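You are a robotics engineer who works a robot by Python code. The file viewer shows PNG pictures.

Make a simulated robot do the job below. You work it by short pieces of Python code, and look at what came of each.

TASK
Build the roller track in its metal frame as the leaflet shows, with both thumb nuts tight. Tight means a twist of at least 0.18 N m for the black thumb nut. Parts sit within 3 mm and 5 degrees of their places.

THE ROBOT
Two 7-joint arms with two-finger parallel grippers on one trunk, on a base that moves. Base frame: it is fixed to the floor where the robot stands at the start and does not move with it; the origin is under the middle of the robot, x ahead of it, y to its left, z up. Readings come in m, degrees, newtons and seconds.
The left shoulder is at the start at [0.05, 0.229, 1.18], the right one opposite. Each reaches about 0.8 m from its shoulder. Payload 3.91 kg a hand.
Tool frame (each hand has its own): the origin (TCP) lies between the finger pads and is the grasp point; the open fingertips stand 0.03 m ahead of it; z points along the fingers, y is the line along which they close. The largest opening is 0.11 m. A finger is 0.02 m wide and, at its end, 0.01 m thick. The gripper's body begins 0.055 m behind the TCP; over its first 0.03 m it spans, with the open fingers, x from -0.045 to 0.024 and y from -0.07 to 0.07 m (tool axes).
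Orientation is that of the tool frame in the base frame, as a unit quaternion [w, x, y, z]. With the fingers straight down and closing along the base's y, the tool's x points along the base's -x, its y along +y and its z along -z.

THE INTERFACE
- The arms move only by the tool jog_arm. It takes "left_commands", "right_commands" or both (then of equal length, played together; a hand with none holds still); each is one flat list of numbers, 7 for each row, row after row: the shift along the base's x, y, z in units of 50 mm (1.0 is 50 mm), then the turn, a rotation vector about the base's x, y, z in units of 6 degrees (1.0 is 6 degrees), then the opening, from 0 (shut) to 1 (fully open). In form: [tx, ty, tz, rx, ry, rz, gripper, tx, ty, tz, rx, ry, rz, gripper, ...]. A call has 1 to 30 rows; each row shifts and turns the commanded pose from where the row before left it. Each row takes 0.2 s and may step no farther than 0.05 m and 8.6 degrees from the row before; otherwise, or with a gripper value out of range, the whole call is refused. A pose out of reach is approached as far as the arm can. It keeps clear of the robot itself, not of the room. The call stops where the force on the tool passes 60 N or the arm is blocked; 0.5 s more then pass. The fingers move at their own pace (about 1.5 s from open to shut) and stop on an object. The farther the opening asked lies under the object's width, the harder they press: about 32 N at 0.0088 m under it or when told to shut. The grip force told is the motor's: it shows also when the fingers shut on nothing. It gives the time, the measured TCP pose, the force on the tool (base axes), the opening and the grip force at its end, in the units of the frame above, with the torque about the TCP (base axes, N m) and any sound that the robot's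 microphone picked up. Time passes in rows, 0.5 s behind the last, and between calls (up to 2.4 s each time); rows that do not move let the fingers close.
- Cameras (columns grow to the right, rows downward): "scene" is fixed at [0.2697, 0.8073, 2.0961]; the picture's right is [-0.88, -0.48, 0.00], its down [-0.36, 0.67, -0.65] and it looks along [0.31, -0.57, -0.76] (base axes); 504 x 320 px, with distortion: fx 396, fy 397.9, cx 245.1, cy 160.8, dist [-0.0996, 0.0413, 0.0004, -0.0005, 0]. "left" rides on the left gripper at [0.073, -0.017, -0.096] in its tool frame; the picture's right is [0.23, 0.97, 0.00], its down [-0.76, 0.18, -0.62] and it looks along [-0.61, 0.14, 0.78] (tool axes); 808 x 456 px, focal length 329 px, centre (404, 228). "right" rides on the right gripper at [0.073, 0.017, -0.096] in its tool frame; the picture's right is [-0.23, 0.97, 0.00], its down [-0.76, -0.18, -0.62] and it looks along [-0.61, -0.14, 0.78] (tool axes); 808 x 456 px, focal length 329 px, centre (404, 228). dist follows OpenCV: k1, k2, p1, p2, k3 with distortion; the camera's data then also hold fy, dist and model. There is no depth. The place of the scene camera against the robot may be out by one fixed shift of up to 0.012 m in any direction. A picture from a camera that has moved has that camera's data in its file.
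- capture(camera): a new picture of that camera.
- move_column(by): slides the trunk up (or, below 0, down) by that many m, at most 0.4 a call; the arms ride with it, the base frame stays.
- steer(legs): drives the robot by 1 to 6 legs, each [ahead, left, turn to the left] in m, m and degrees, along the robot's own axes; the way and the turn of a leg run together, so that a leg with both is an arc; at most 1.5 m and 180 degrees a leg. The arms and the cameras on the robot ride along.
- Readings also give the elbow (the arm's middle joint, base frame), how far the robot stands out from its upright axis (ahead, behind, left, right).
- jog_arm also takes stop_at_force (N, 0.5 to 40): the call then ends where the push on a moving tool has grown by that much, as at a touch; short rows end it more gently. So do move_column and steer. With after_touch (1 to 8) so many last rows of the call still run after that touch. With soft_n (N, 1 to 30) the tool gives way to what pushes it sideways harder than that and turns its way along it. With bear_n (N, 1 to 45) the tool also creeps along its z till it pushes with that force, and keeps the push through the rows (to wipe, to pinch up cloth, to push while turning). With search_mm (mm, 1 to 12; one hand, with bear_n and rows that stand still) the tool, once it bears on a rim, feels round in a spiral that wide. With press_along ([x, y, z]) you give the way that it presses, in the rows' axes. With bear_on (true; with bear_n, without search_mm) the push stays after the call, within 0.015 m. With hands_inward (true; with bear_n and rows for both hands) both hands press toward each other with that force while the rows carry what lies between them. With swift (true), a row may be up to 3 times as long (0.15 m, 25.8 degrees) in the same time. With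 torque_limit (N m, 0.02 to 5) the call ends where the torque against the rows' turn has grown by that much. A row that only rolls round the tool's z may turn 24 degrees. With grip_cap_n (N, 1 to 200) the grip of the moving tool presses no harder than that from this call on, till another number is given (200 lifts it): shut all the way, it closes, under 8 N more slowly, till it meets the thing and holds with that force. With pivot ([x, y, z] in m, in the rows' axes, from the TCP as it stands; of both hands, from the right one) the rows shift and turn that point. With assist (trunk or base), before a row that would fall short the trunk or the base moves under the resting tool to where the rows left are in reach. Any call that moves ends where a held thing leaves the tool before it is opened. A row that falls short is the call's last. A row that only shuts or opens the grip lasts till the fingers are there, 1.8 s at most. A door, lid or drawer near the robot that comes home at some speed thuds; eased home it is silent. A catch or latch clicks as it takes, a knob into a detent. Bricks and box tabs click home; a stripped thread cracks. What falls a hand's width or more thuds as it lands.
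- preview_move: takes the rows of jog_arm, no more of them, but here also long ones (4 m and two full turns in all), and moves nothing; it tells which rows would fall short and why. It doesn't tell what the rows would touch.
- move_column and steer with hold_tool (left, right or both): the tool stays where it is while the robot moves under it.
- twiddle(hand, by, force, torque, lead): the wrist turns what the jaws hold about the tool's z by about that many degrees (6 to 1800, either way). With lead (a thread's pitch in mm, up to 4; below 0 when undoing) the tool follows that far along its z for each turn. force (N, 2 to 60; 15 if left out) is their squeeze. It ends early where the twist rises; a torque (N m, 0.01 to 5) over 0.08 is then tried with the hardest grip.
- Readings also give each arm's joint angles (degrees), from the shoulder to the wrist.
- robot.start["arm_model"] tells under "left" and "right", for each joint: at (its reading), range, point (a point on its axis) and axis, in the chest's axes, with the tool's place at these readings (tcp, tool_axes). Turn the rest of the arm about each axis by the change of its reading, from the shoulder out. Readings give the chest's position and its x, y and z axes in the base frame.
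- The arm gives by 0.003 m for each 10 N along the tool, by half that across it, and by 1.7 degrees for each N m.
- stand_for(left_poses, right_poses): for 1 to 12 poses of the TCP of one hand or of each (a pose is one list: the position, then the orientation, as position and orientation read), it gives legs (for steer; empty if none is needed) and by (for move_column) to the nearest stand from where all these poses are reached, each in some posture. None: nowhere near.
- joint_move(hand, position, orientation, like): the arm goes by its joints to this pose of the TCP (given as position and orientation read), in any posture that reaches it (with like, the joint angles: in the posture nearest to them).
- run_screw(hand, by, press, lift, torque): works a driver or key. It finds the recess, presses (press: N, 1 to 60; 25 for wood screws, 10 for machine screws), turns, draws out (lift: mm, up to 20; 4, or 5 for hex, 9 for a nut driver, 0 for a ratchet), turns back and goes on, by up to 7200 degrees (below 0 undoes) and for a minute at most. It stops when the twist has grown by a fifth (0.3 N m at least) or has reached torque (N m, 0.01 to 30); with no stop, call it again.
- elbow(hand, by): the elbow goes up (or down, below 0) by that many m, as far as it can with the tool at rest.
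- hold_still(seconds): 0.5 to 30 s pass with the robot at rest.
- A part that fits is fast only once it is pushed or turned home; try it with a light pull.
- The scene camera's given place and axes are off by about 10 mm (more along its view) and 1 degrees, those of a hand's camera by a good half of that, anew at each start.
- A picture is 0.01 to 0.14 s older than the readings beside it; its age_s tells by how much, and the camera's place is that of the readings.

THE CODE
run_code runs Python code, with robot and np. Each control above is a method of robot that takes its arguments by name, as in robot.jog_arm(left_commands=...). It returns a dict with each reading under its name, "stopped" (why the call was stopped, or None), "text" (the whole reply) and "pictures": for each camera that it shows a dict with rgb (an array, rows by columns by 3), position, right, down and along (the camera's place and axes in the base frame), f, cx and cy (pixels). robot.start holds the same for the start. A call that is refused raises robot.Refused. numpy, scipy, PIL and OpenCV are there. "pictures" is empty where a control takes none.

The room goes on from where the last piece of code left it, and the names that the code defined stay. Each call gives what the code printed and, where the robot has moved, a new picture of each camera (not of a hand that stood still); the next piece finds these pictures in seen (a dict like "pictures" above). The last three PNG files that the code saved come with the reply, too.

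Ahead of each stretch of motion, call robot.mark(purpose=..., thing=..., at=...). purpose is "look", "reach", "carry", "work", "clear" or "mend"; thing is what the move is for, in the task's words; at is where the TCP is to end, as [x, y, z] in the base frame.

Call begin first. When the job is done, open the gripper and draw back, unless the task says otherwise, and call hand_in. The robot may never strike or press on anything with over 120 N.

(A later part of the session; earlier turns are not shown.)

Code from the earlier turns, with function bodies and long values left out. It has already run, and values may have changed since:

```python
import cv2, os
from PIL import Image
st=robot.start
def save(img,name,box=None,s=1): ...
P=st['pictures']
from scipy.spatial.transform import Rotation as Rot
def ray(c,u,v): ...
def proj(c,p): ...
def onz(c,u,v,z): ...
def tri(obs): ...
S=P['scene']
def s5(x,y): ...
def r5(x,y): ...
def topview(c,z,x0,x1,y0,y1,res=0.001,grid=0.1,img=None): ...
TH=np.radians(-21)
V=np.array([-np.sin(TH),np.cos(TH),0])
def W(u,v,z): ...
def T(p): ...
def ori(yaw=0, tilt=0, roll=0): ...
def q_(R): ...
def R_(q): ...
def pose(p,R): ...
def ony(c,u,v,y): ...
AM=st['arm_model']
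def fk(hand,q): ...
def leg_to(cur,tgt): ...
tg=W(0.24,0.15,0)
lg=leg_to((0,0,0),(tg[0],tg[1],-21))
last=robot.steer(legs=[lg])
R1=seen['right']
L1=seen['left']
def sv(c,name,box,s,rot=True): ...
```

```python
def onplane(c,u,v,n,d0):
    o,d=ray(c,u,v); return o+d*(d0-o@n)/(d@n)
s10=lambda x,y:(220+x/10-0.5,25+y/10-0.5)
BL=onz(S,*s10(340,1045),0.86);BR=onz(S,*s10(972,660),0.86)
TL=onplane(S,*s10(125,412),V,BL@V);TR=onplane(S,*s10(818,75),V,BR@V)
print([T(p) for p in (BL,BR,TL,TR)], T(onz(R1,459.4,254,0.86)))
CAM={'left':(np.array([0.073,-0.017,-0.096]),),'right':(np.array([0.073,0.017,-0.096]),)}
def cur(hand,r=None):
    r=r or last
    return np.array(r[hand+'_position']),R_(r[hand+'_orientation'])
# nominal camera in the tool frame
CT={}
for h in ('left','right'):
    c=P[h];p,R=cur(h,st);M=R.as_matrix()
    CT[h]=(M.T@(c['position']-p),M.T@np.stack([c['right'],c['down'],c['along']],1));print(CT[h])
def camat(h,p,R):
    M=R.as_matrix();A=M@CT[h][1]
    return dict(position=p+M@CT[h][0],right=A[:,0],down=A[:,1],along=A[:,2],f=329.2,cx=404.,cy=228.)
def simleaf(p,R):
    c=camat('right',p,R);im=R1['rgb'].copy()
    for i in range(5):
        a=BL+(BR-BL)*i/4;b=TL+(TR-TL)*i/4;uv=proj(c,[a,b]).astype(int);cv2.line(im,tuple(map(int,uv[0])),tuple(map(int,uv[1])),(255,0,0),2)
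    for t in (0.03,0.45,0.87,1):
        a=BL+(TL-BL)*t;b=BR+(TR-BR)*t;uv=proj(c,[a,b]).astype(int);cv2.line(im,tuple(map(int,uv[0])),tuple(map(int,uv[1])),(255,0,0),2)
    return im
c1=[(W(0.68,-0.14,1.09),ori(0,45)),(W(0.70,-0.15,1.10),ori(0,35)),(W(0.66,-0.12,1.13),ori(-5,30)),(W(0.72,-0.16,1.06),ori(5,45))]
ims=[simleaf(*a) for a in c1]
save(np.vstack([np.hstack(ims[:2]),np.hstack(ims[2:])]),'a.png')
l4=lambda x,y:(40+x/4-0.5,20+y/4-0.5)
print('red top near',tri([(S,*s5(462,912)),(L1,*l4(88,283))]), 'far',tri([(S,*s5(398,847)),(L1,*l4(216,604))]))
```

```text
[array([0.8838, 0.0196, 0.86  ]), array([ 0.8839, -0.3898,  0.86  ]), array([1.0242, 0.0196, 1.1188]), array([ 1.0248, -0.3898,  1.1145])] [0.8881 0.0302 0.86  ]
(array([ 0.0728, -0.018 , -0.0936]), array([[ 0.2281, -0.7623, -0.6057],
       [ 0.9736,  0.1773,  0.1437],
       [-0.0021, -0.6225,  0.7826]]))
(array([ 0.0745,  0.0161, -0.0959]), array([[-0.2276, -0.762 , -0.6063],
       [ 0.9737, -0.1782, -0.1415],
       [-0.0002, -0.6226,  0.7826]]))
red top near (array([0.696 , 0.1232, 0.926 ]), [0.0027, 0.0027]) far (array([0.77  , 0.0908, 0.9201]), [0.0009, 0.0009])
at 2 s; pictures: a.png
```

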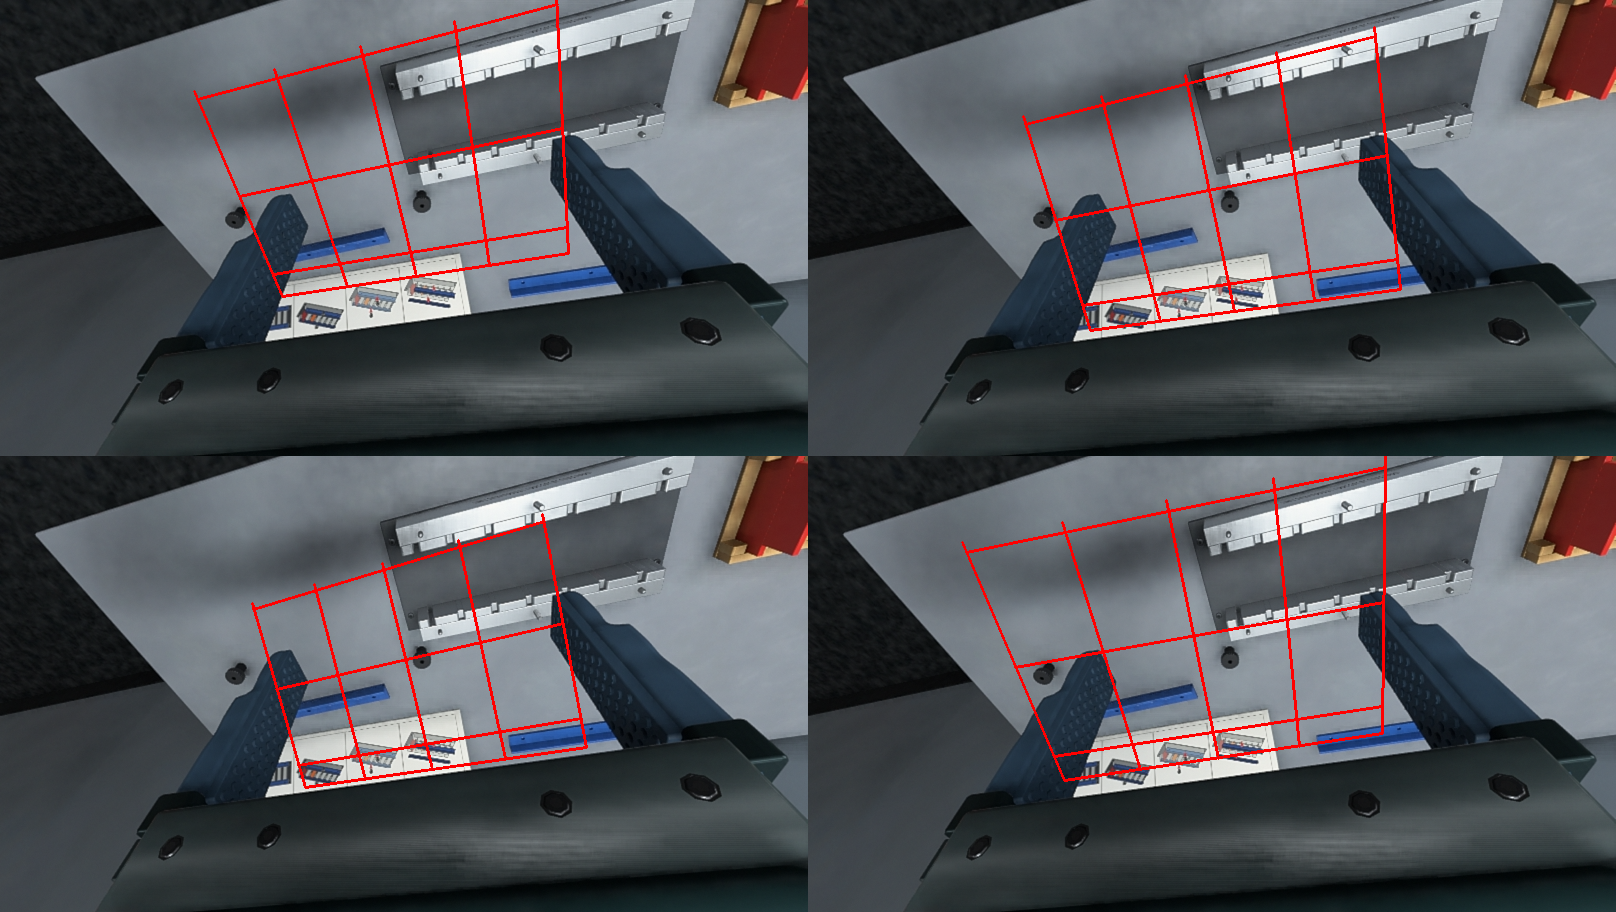

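```python
from scipy.spatial.transform import Slerp
GR={'left':1.0,'right':1.0}
def mkrows(p0,R0_,wps,g0,n=None,step=0.04,astep=7.0,rad=0.03,ease=True,gspan=(0,1)):
    # wps: list of (p,R or None); rounded corners, eased ends; g0=(from,to)
    pts=[np.array(p0,float)]+[np.array(w[0],float) for w in wps]
    Rs=[R0_]
    for w in wps: Rs.append(w[1] if w[1] is not None else Rs[-1])
    L=[max(np.linalg.norm(pts[i+1]-pts[i])/step,np.degrees((Rs[i+1]*Rs[i].inv()).magnitude())/astep,1e-6) for i in range(len(wps))]
    s=np.concatenate([[0],np.cumsum(L)]);sl=Slerp(s,Rot.concatenate(Rs));A=np.array(pts)
    lin=lambda t:np.array([np.interp(t,s,A[:,k]) for k in range(3)])
    def pos(t):
        for i in range(1,len(pts)-1):
            d0=np.linalg.norm(pts[i]-pts[i-1]);d1=np.linalg.norm(pts[i+1]-pts[i])
            if d0<1e-6 or d1<1e-6: continue
            a=L[i-1]*min(rad/d0,0.5);b=L[i]*min(rad/d1,0.5)
            if s[i]-a<t<s[i]+b:
                w=(t-(s[i]-a))/(a+b);return (1-w)**2*lin(s[i]-a)+2*w*(1-w)*pts[i]+w*w*lin(s[i]+b)
        return lin(t)
    if n is None: n=max(int(np.ceil(s[-1]))+(2 if ease and s[-1]>1 else 0),1)
    w=np.ones(n)
    if ease and n>=4: w[0]=0.45;w[-1]=0.3;w[-2]=0.7
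    ts=np.concatenate([[0],np.cumsum(w)])/w.sum()*s[-1];ts[-1]=s[-1]
    rows=[]
    for i in range(n):
        dp=pos(ts[i+1])-pos(ts[i]);dr=(sl(ts[i+1])*sl(ts[i]).inv()).as_rotvec(degrees=True)
        f=np.clip(((i+1)/n-gspan[0])/max(gspan[1]-gspan[0],1e-6),0,1)
        rows.append(list(dp/0.05)+list(dr/6)+[g0[0]+(g0[1]-g0[0])*f])
    return np.array(rows)
def flat(r): return [float(a) for a in np.array(r).ravel()]
LOG=[]
def tcpcam(h,c):
    A=np.stack([c['right'],c['down'],c['along']],1);M=Rot.from_matrix(A@CT[h][1].T)
    return np.array(c['position'])-M.apply(OFF[h]),M
OFF={'left':np.array([0.073,-0.017,-0.096]),'right':np.array([0.073,0.017,-0.096])}
def brief(r,hands=('left','right')):
    print('t',r['time_s'],'stopped:',r['stopped'])
    for h in hands:
        p,R=cur(h,r);e=(ori().inv()*R)
        print(h,'uvz',T(p),'rotvec(table)',Rot.from_euler('z',-TH).apply((R*ori().inv()).as_rotvec(degrees=True)).round(1),'F',T(np.array(r[h+'_ft_force'])).round(1),'M',T(np.array(r[h+'_wrist_torque'])).round(2),'w',r[h+'_gripper_width'],'g',r[h+'_grip_force'],'q',r[h+'_joint angles'])
    ex=[l for l in r['text'].split('\n') if not l.startswith(('time_s','left_','right_','trunk travel','robot x','stands out','chest'))]
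    if ex: print(ex)
def jog(left=None,right=None,**kw):
    global last
    a={}
    if left is not None: a['left_commands']=flat(left);GR['left']=float(np.array(left)[-1][-1])
    if right is not None: a['right_commands']=flat(right);GR['right']=float(np.array(right)[-1][-1])
    last=robot.jog_arm(**a,**kw);LOG.append(last)
    brief(last,[h for h,x in (('left',left),('right',right)) if x is not None]);return last
def prev(left=None,right=None):
    a={}
    if left is not None: a['left_commands']=flat(left)
    if right is not None: a['right_commands']=flat(right)
    print(robot.preview_move(**a)['text'])
def mark(purpose,thing,p): robot.mark(purpose=purpose,thing=thing,at=[round(float(a),4) for a in p])
pr=W(0.70,-0.18,1.08);pl=W(0.646,0.362,1.02)
rr=mkrows(*cur('right'),[(pr,ori(0,43))],(1,1),n=10)
rl=mkrows(*cur('left'),[(pl,ori())],(1,0.4),n=10)
prev(rl,rr)
print(T(tcpcam('left',L1)[0]),T(cur('left')[0]),T(tcpcam('right',R1)[0]),T(cur('right')[0]))
```

```text
every row is in reach
[0.53   0.6457 1.1211] [0.5293 0.646  1.1217] [0.5628 0.0086 1.1787] [0.5617 0.0082 1.1782]
at 2 s; pictures: scene
```

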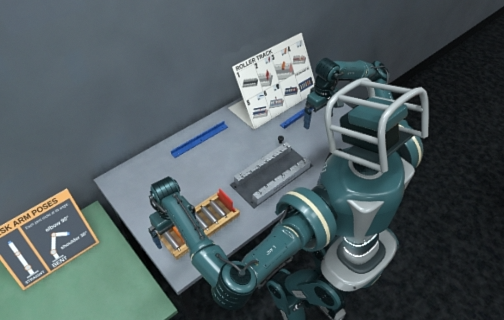

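```python
mark('look','leaflet',pr)
r=jog(rl,rr)
print(r['pictures'].keys())
```

```text
t 4.7 stopped: None
left uvz [0.646  0.3605 1.0196] rotvec(table) [ 0.1 -0.3  0. ] F [ 0.   0.  -0.2] M [ 0.    0.   -0.04] w 0.044 g 0.0 q [-45.4, 139.2, 40.0, 115.7, 114.2, -62.7, 54.5]
right uvz [ 0.6987 -0.18    1.0809] rotvec(table) [ -0.2 -43.2   0.3] F [ 0.1 -0.5  0.7] M [ 0.01  0.   -0.02] w 0.1098 g 0.1 q [88.9, 81.5, -80.6, 128.3, -117.6, 67.8, -128.7]
["left joints allow a turn about the tool's z of: [230.0, -120.0]", "right joints allow a turn about the tool's z of: [300.0, -40.0]"]
dict_keys([])
at 5 s; pictures: scene, right, left
```

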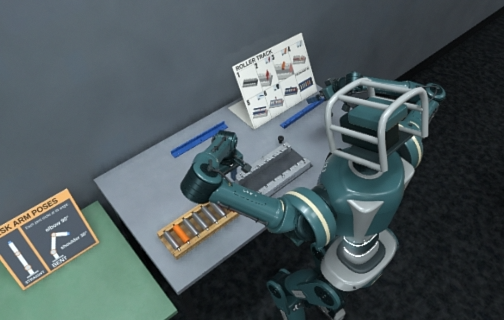

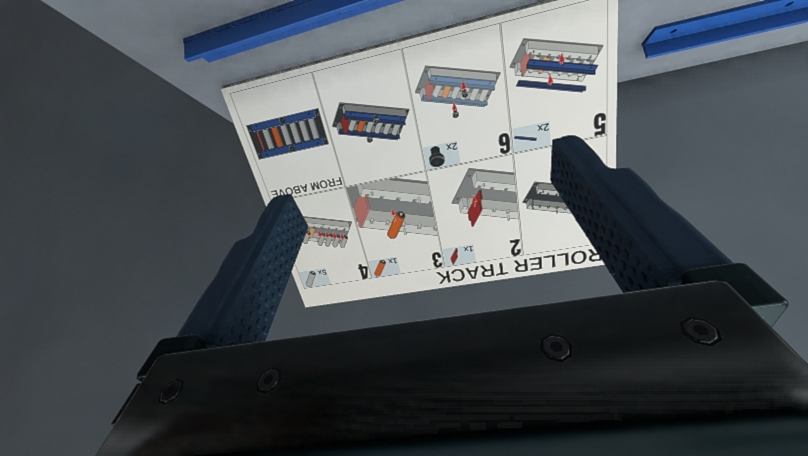

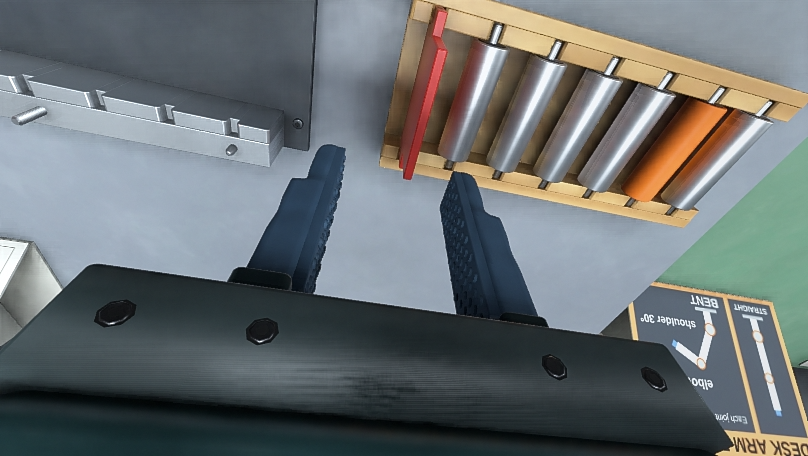

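```python
def avgcap(name,n=6):
    cs=[robot.capture(camera=name)['pictures'][name] for _ in range(n)]
    c=dict(cs[-1]);c['rgb']=np.mean([x['rgb'].astype(float) for x in cs],0).round().astype(np.uint8)
    return c
R2=avgcap('right');L2=avgcap('left')
src=np.float32([[616,257],[305,307],[221,86],[619,-12]]);dst=np.float32([[0,0],[1600,0],[1600,1130],[0,1130]])
H=cv2.getPerspectiveTransform(src,dst)
lf=cv2.warpPerspective(R2['rgb'],H,(1600,1130),flags=cv2.INTER_LANCZOS4)
save(lf,'a.png')
save(lf,'b.png',(0,600,800,1130),2)
save(lf,'c.png',(800,600,1600,1130),2)
```

```text
at 5 s; pictures: a.png, b.png, c.png
```

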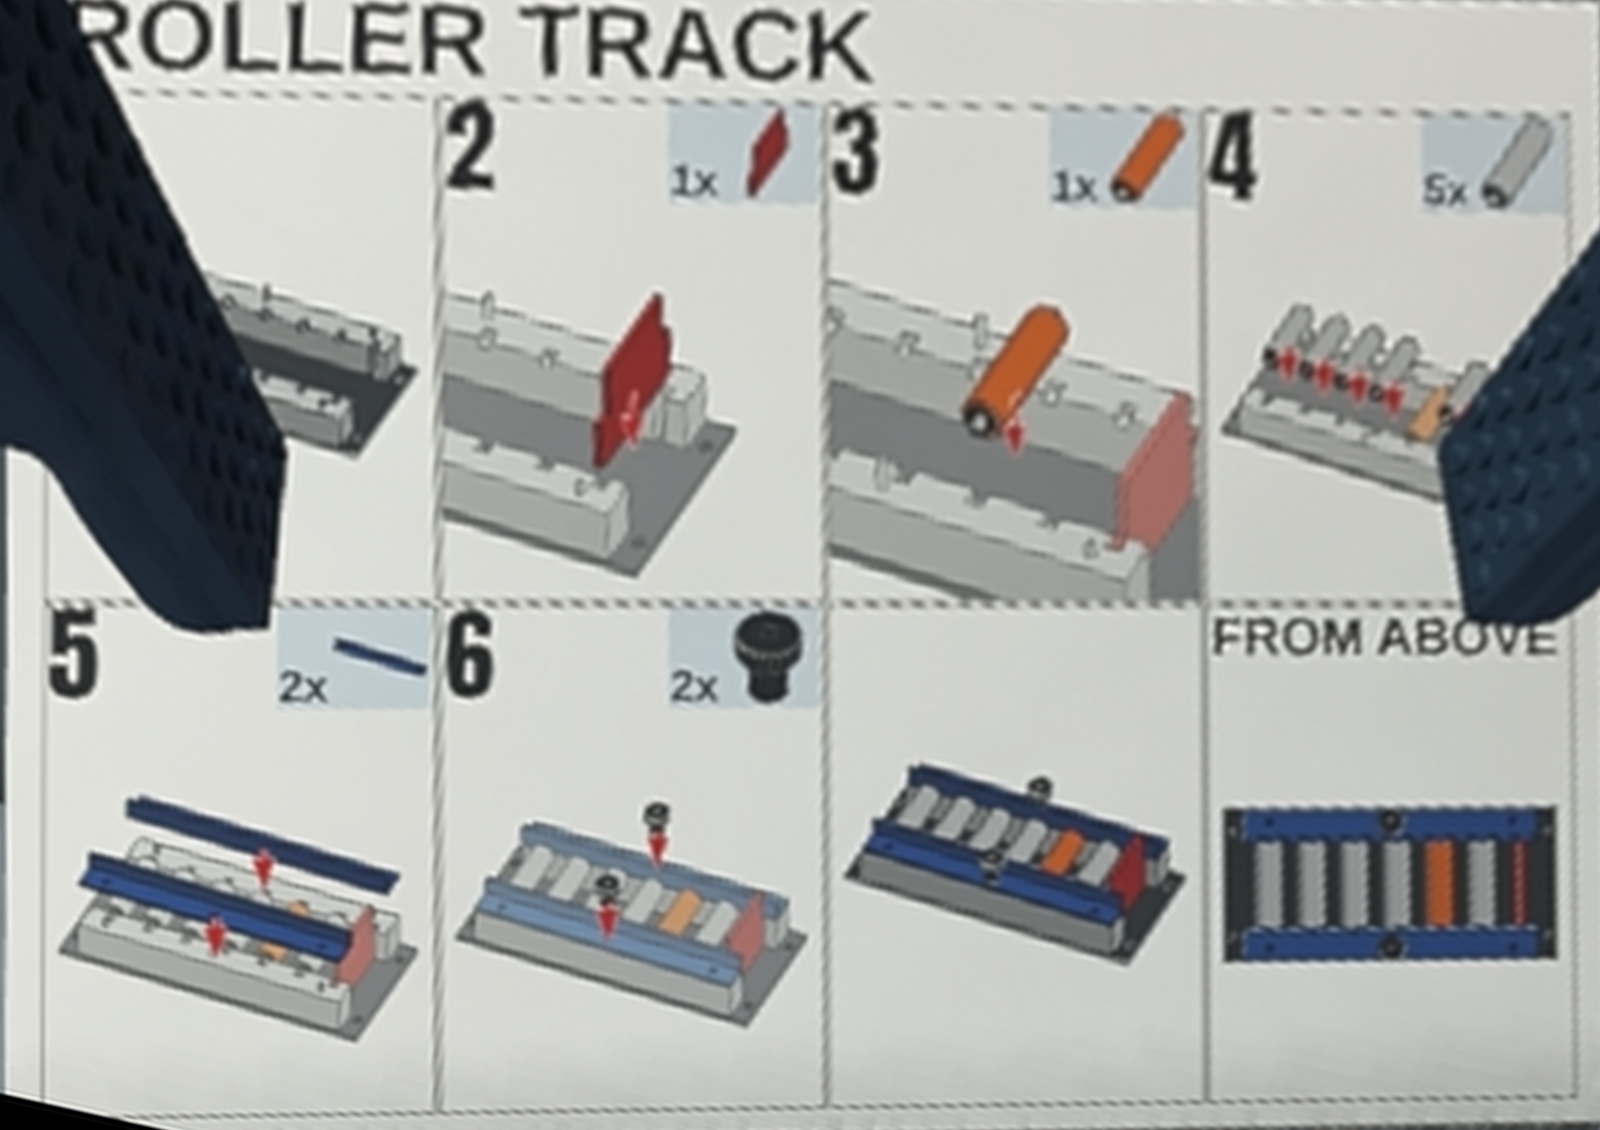

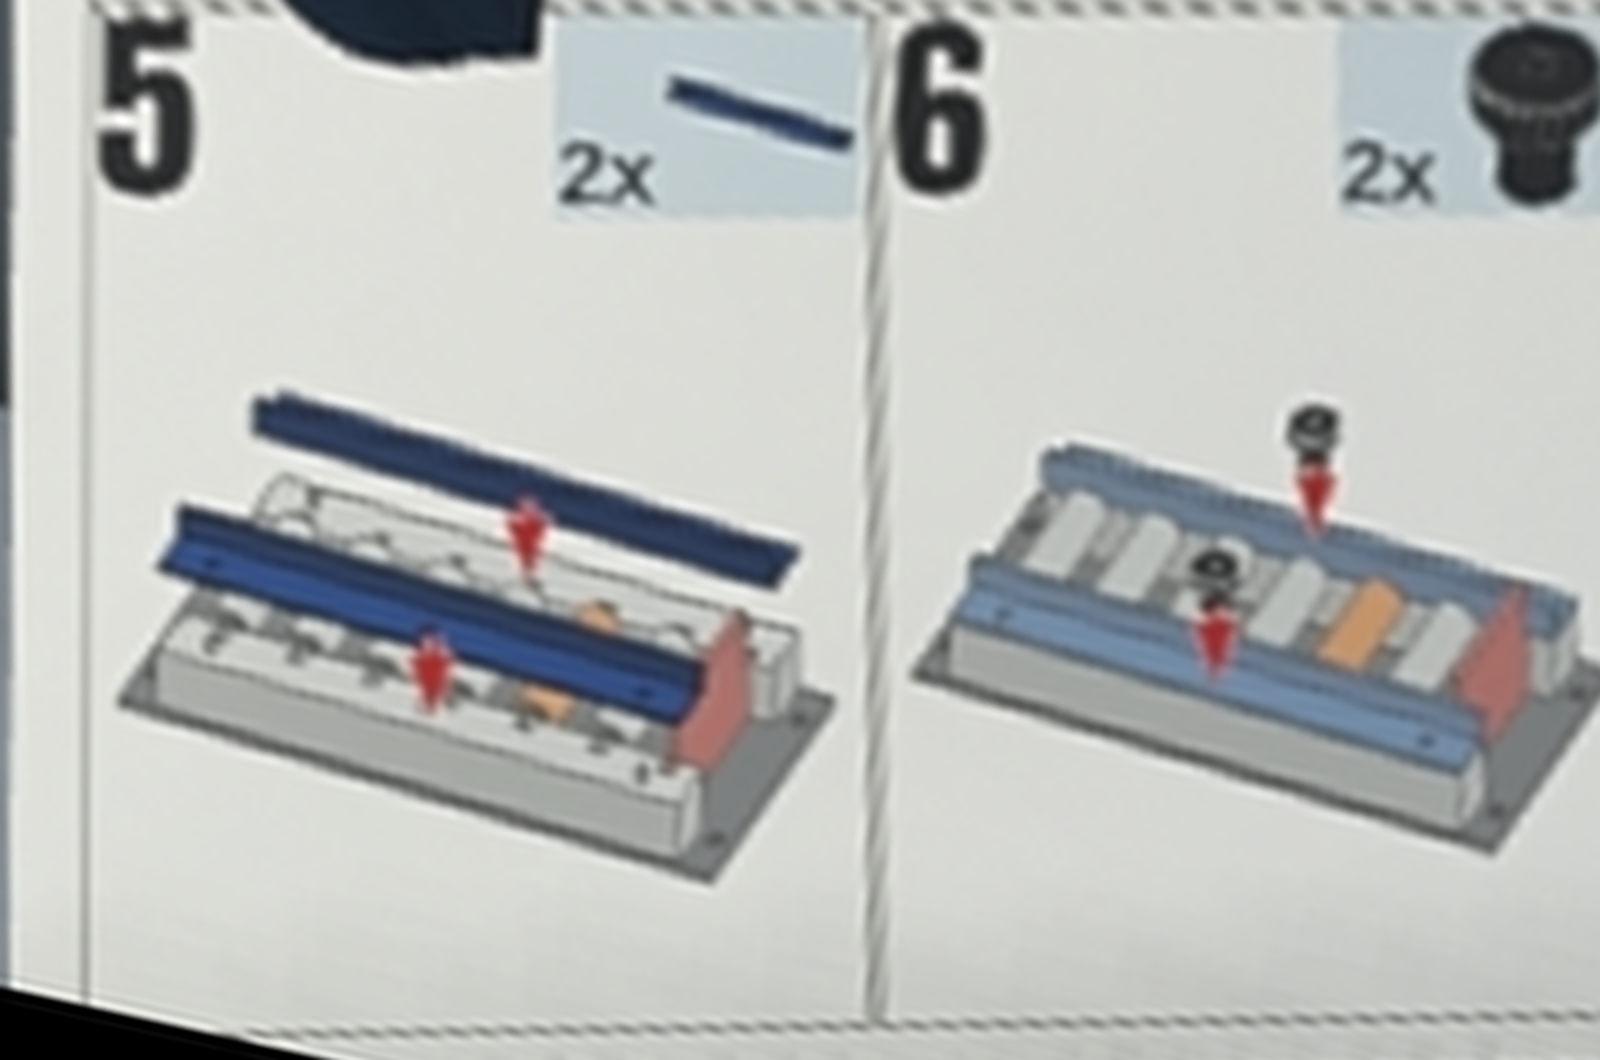

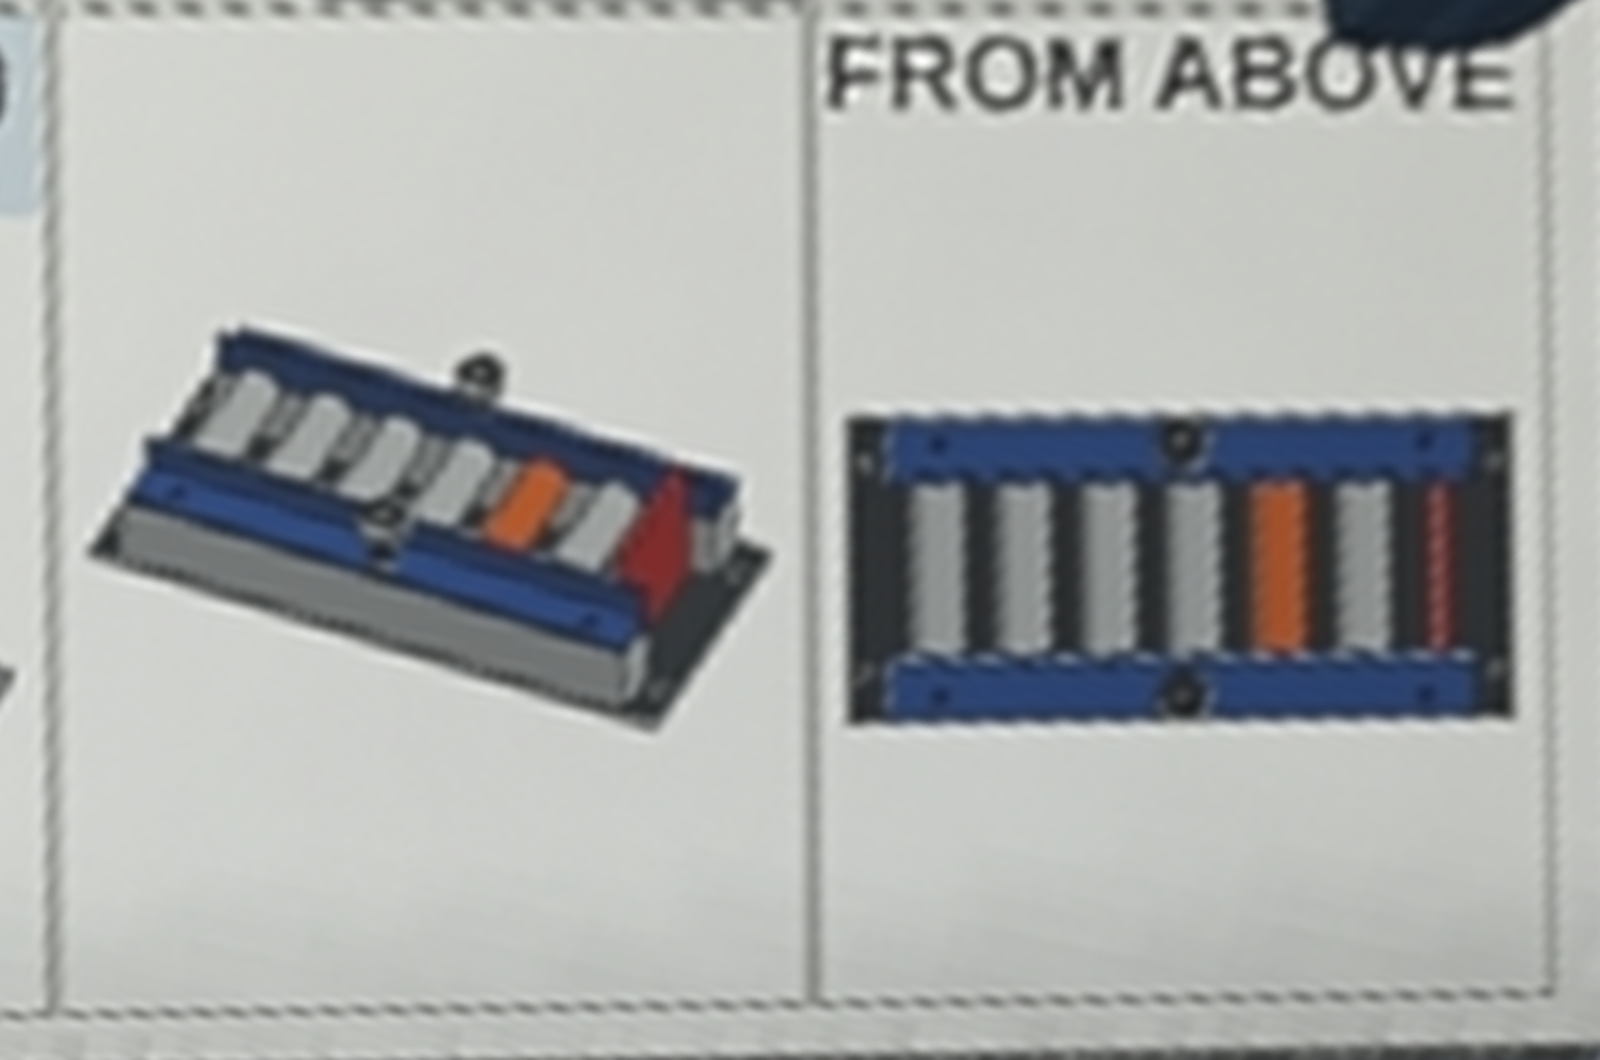

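```python
def zoom(c,box,s,pts=(),gam=1.0,grid=10,lines=()):
    img=c['rgb'] if isinstance(c,dict) else c
    x0,y0,x1,y1=box
    sub=np.array(Image.fromarray(img).crop(box))
    if gam!=1: sub=(255*(sub/255.)**gam).astype(np.uint8)
    im=cv2.resize(sub,None,fx=s,fy=s,interpolation=cv2.INTER_CUBIC)
    f=lambda p:(int(round(((p[0]+0.5-x0)*s-0.5)*16)),int(round(((p[1]+0.5-y0)*s-0.5)*16)))
    if grid:
        for x in range(int(np.ceil(x0/grid))*grid,x1,grid):
            X=int((x+0.5-x0)*s);cv2.line(im,(X,0),(X,6),(255,255,0),1)
            if x%(grid*2)==0 or s*grid>50: cv2.putText(im,str(x),(X-12,18),0,0.4,(255,255,0),1)
        for y in range(int(np.ceil(y0/grid))*grid,y1,grid):
            Y=int((y+0.5-y0)*s);cv2.line(im,(0,Y),(6,Y),(255,255,0),1)
            if y%(grid*2)==0 or s*grid>50: cv2.putText(im,str(y),(8,Y+4),0,0.4,(255,255,0),1)
    for p in pts: cv2.circle(im,f(p),3*16,(0,255,0),1,cv2.LINE_AA,4)
    for l in lines:
        col=l[2] if len(l)>2 else (0,255,0)
        cv2.line(im,f(l[0]),f(l[1]),col,1,cv2.LINE_AA,4)
    return im
def toolcam(h):
    A=CT[h][1];return dict(position=OFF[h],right=A[:,0],down=A[:,1],along=A[:,2],f=329.2,cx=404.,cy=228.)
def fingerlines(c,w):
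    out=[]
    for sy in (-1,1):
        q=proj(c,[[0.01,sy*w/2,-0.03],[0.01,sy*w/2,0.03],[-0.01,sy*w/2,0.03],[-0.01,sy*w/2,-0.03],[0.01,sy*(w/2+0.01),0.03]])
        out+=[(q[0],q[1]),(q[1],q[2]),(q[2],q[3]),(q[1],q[4])]
    return out
save(zoom(L2,(230,130,550,330),5,gam=0.6,lines=fingerlines(toolcam('left'),0.044)),'a.png')
save(np.hstack([zoom(L1,(130,110,290,290),5,gam=0.6,lines=fingerlines(toolcam('left'),0.11)),zoom(L1,(490,170,650,350),5,gam=0.6,lines=fingerlines(toolcam('left'),0.11))]),'b.png')
save(np.hstack([zoom(R1,(170,180,330,360),5,gam=0.5,lines=fingerlines(toolcam('right'),0.11)),zoom(R1,(530,120,690,300),5,gam=0.5,lines=fingerlines(toolcam('right'),0.11))]),'c.png')
```

```text
at 5 s; pictures: a.png, b.png, c.png
```

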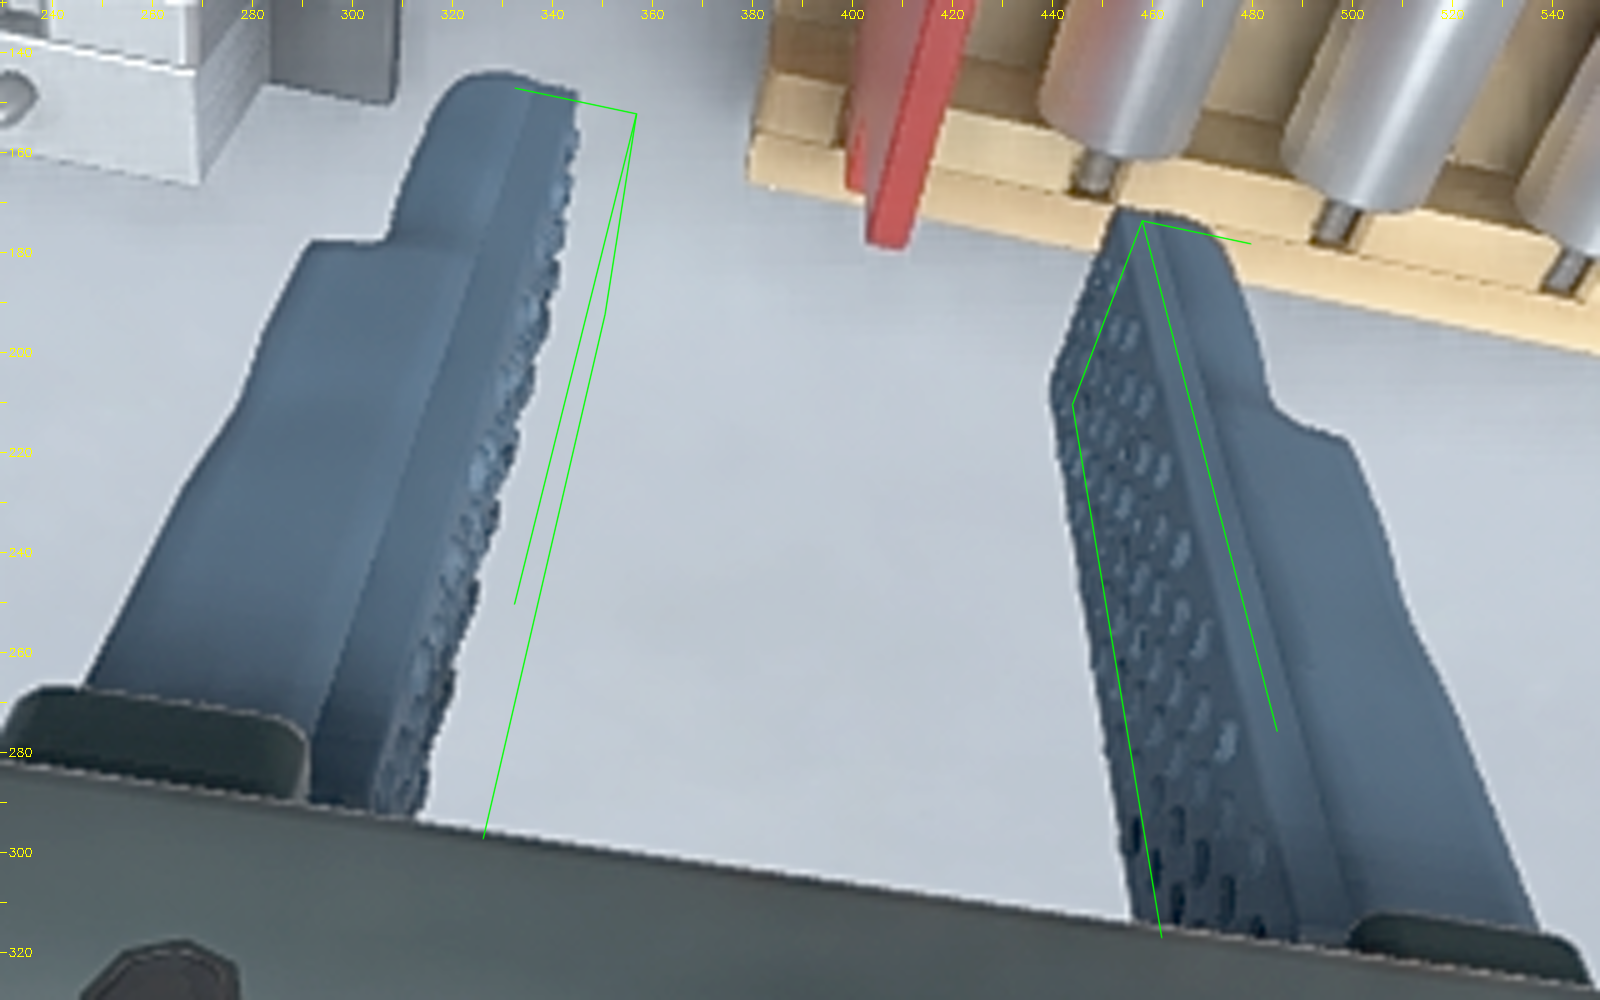

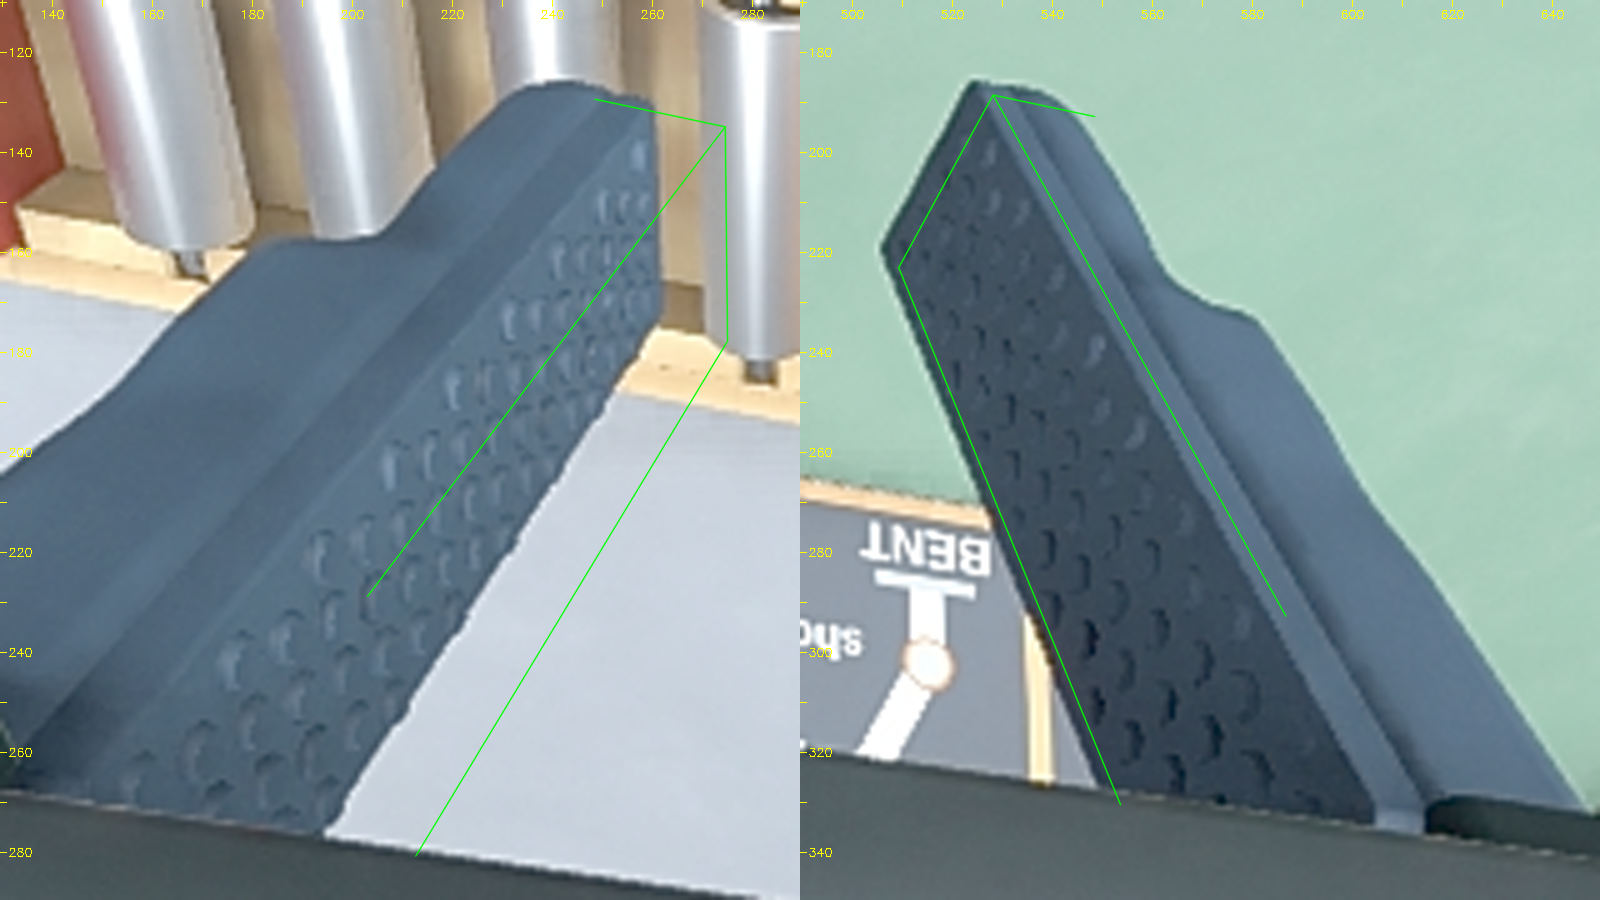

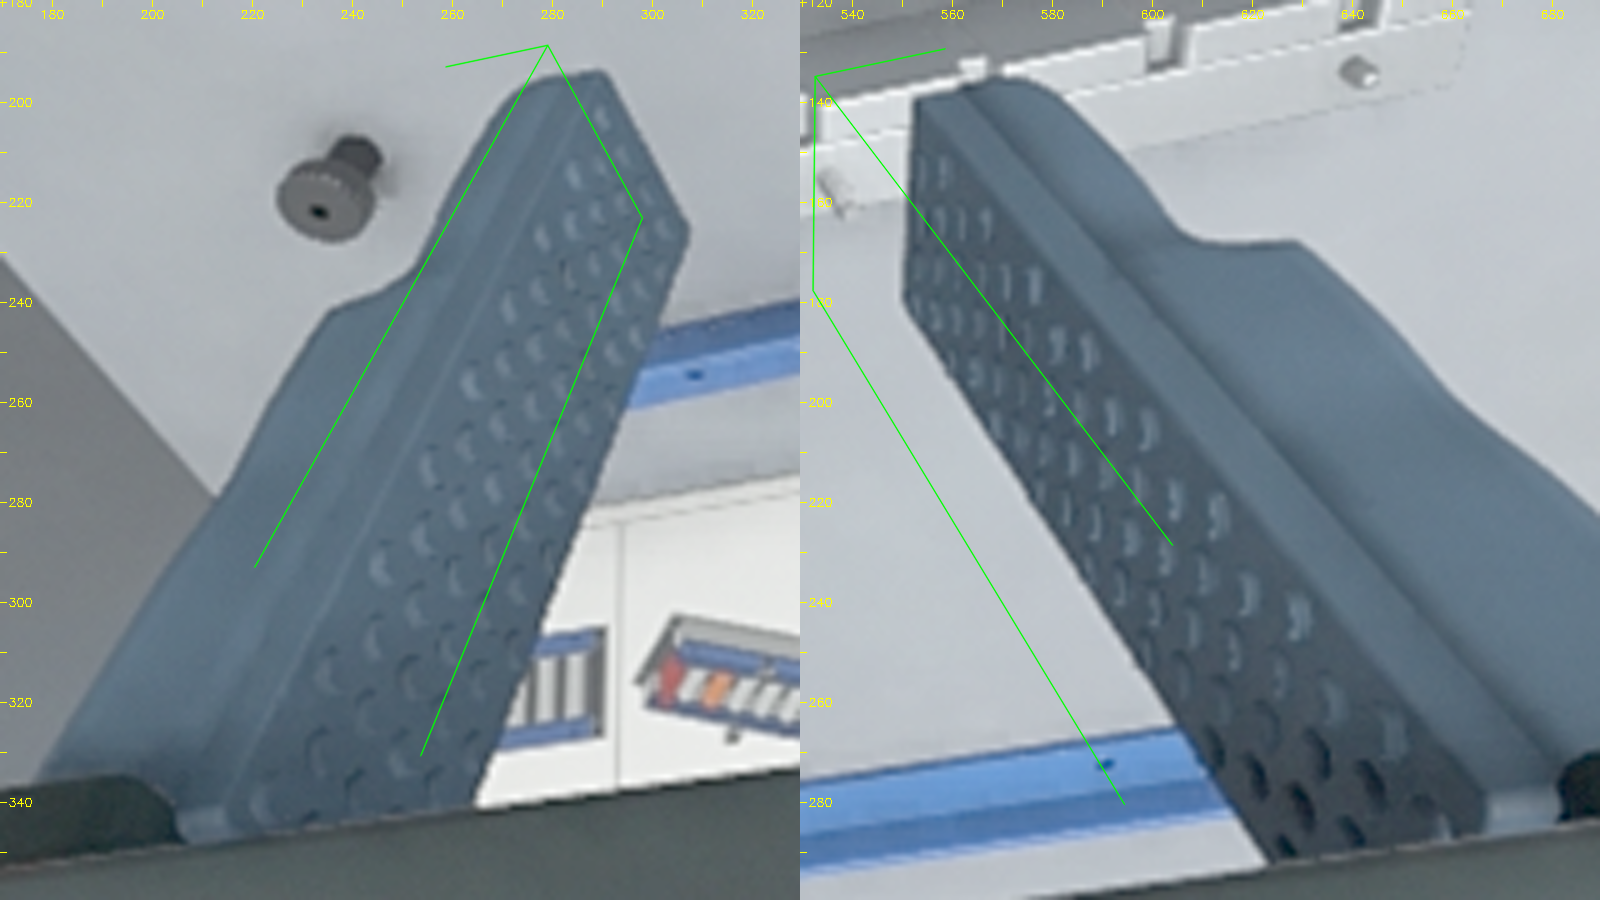

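```python
save(zoom(R1,(370,30,570,195),8,gam=1.3),'a.png')
save(zoom(R1,(520,0,720,160),8,gam=1.3),'b.png')
save(zoom(L2,(0,40,320,180),5,gam=1.2),'c.png')
```

```text
at 5 s; pictures: a.png, b.png, c.png
```

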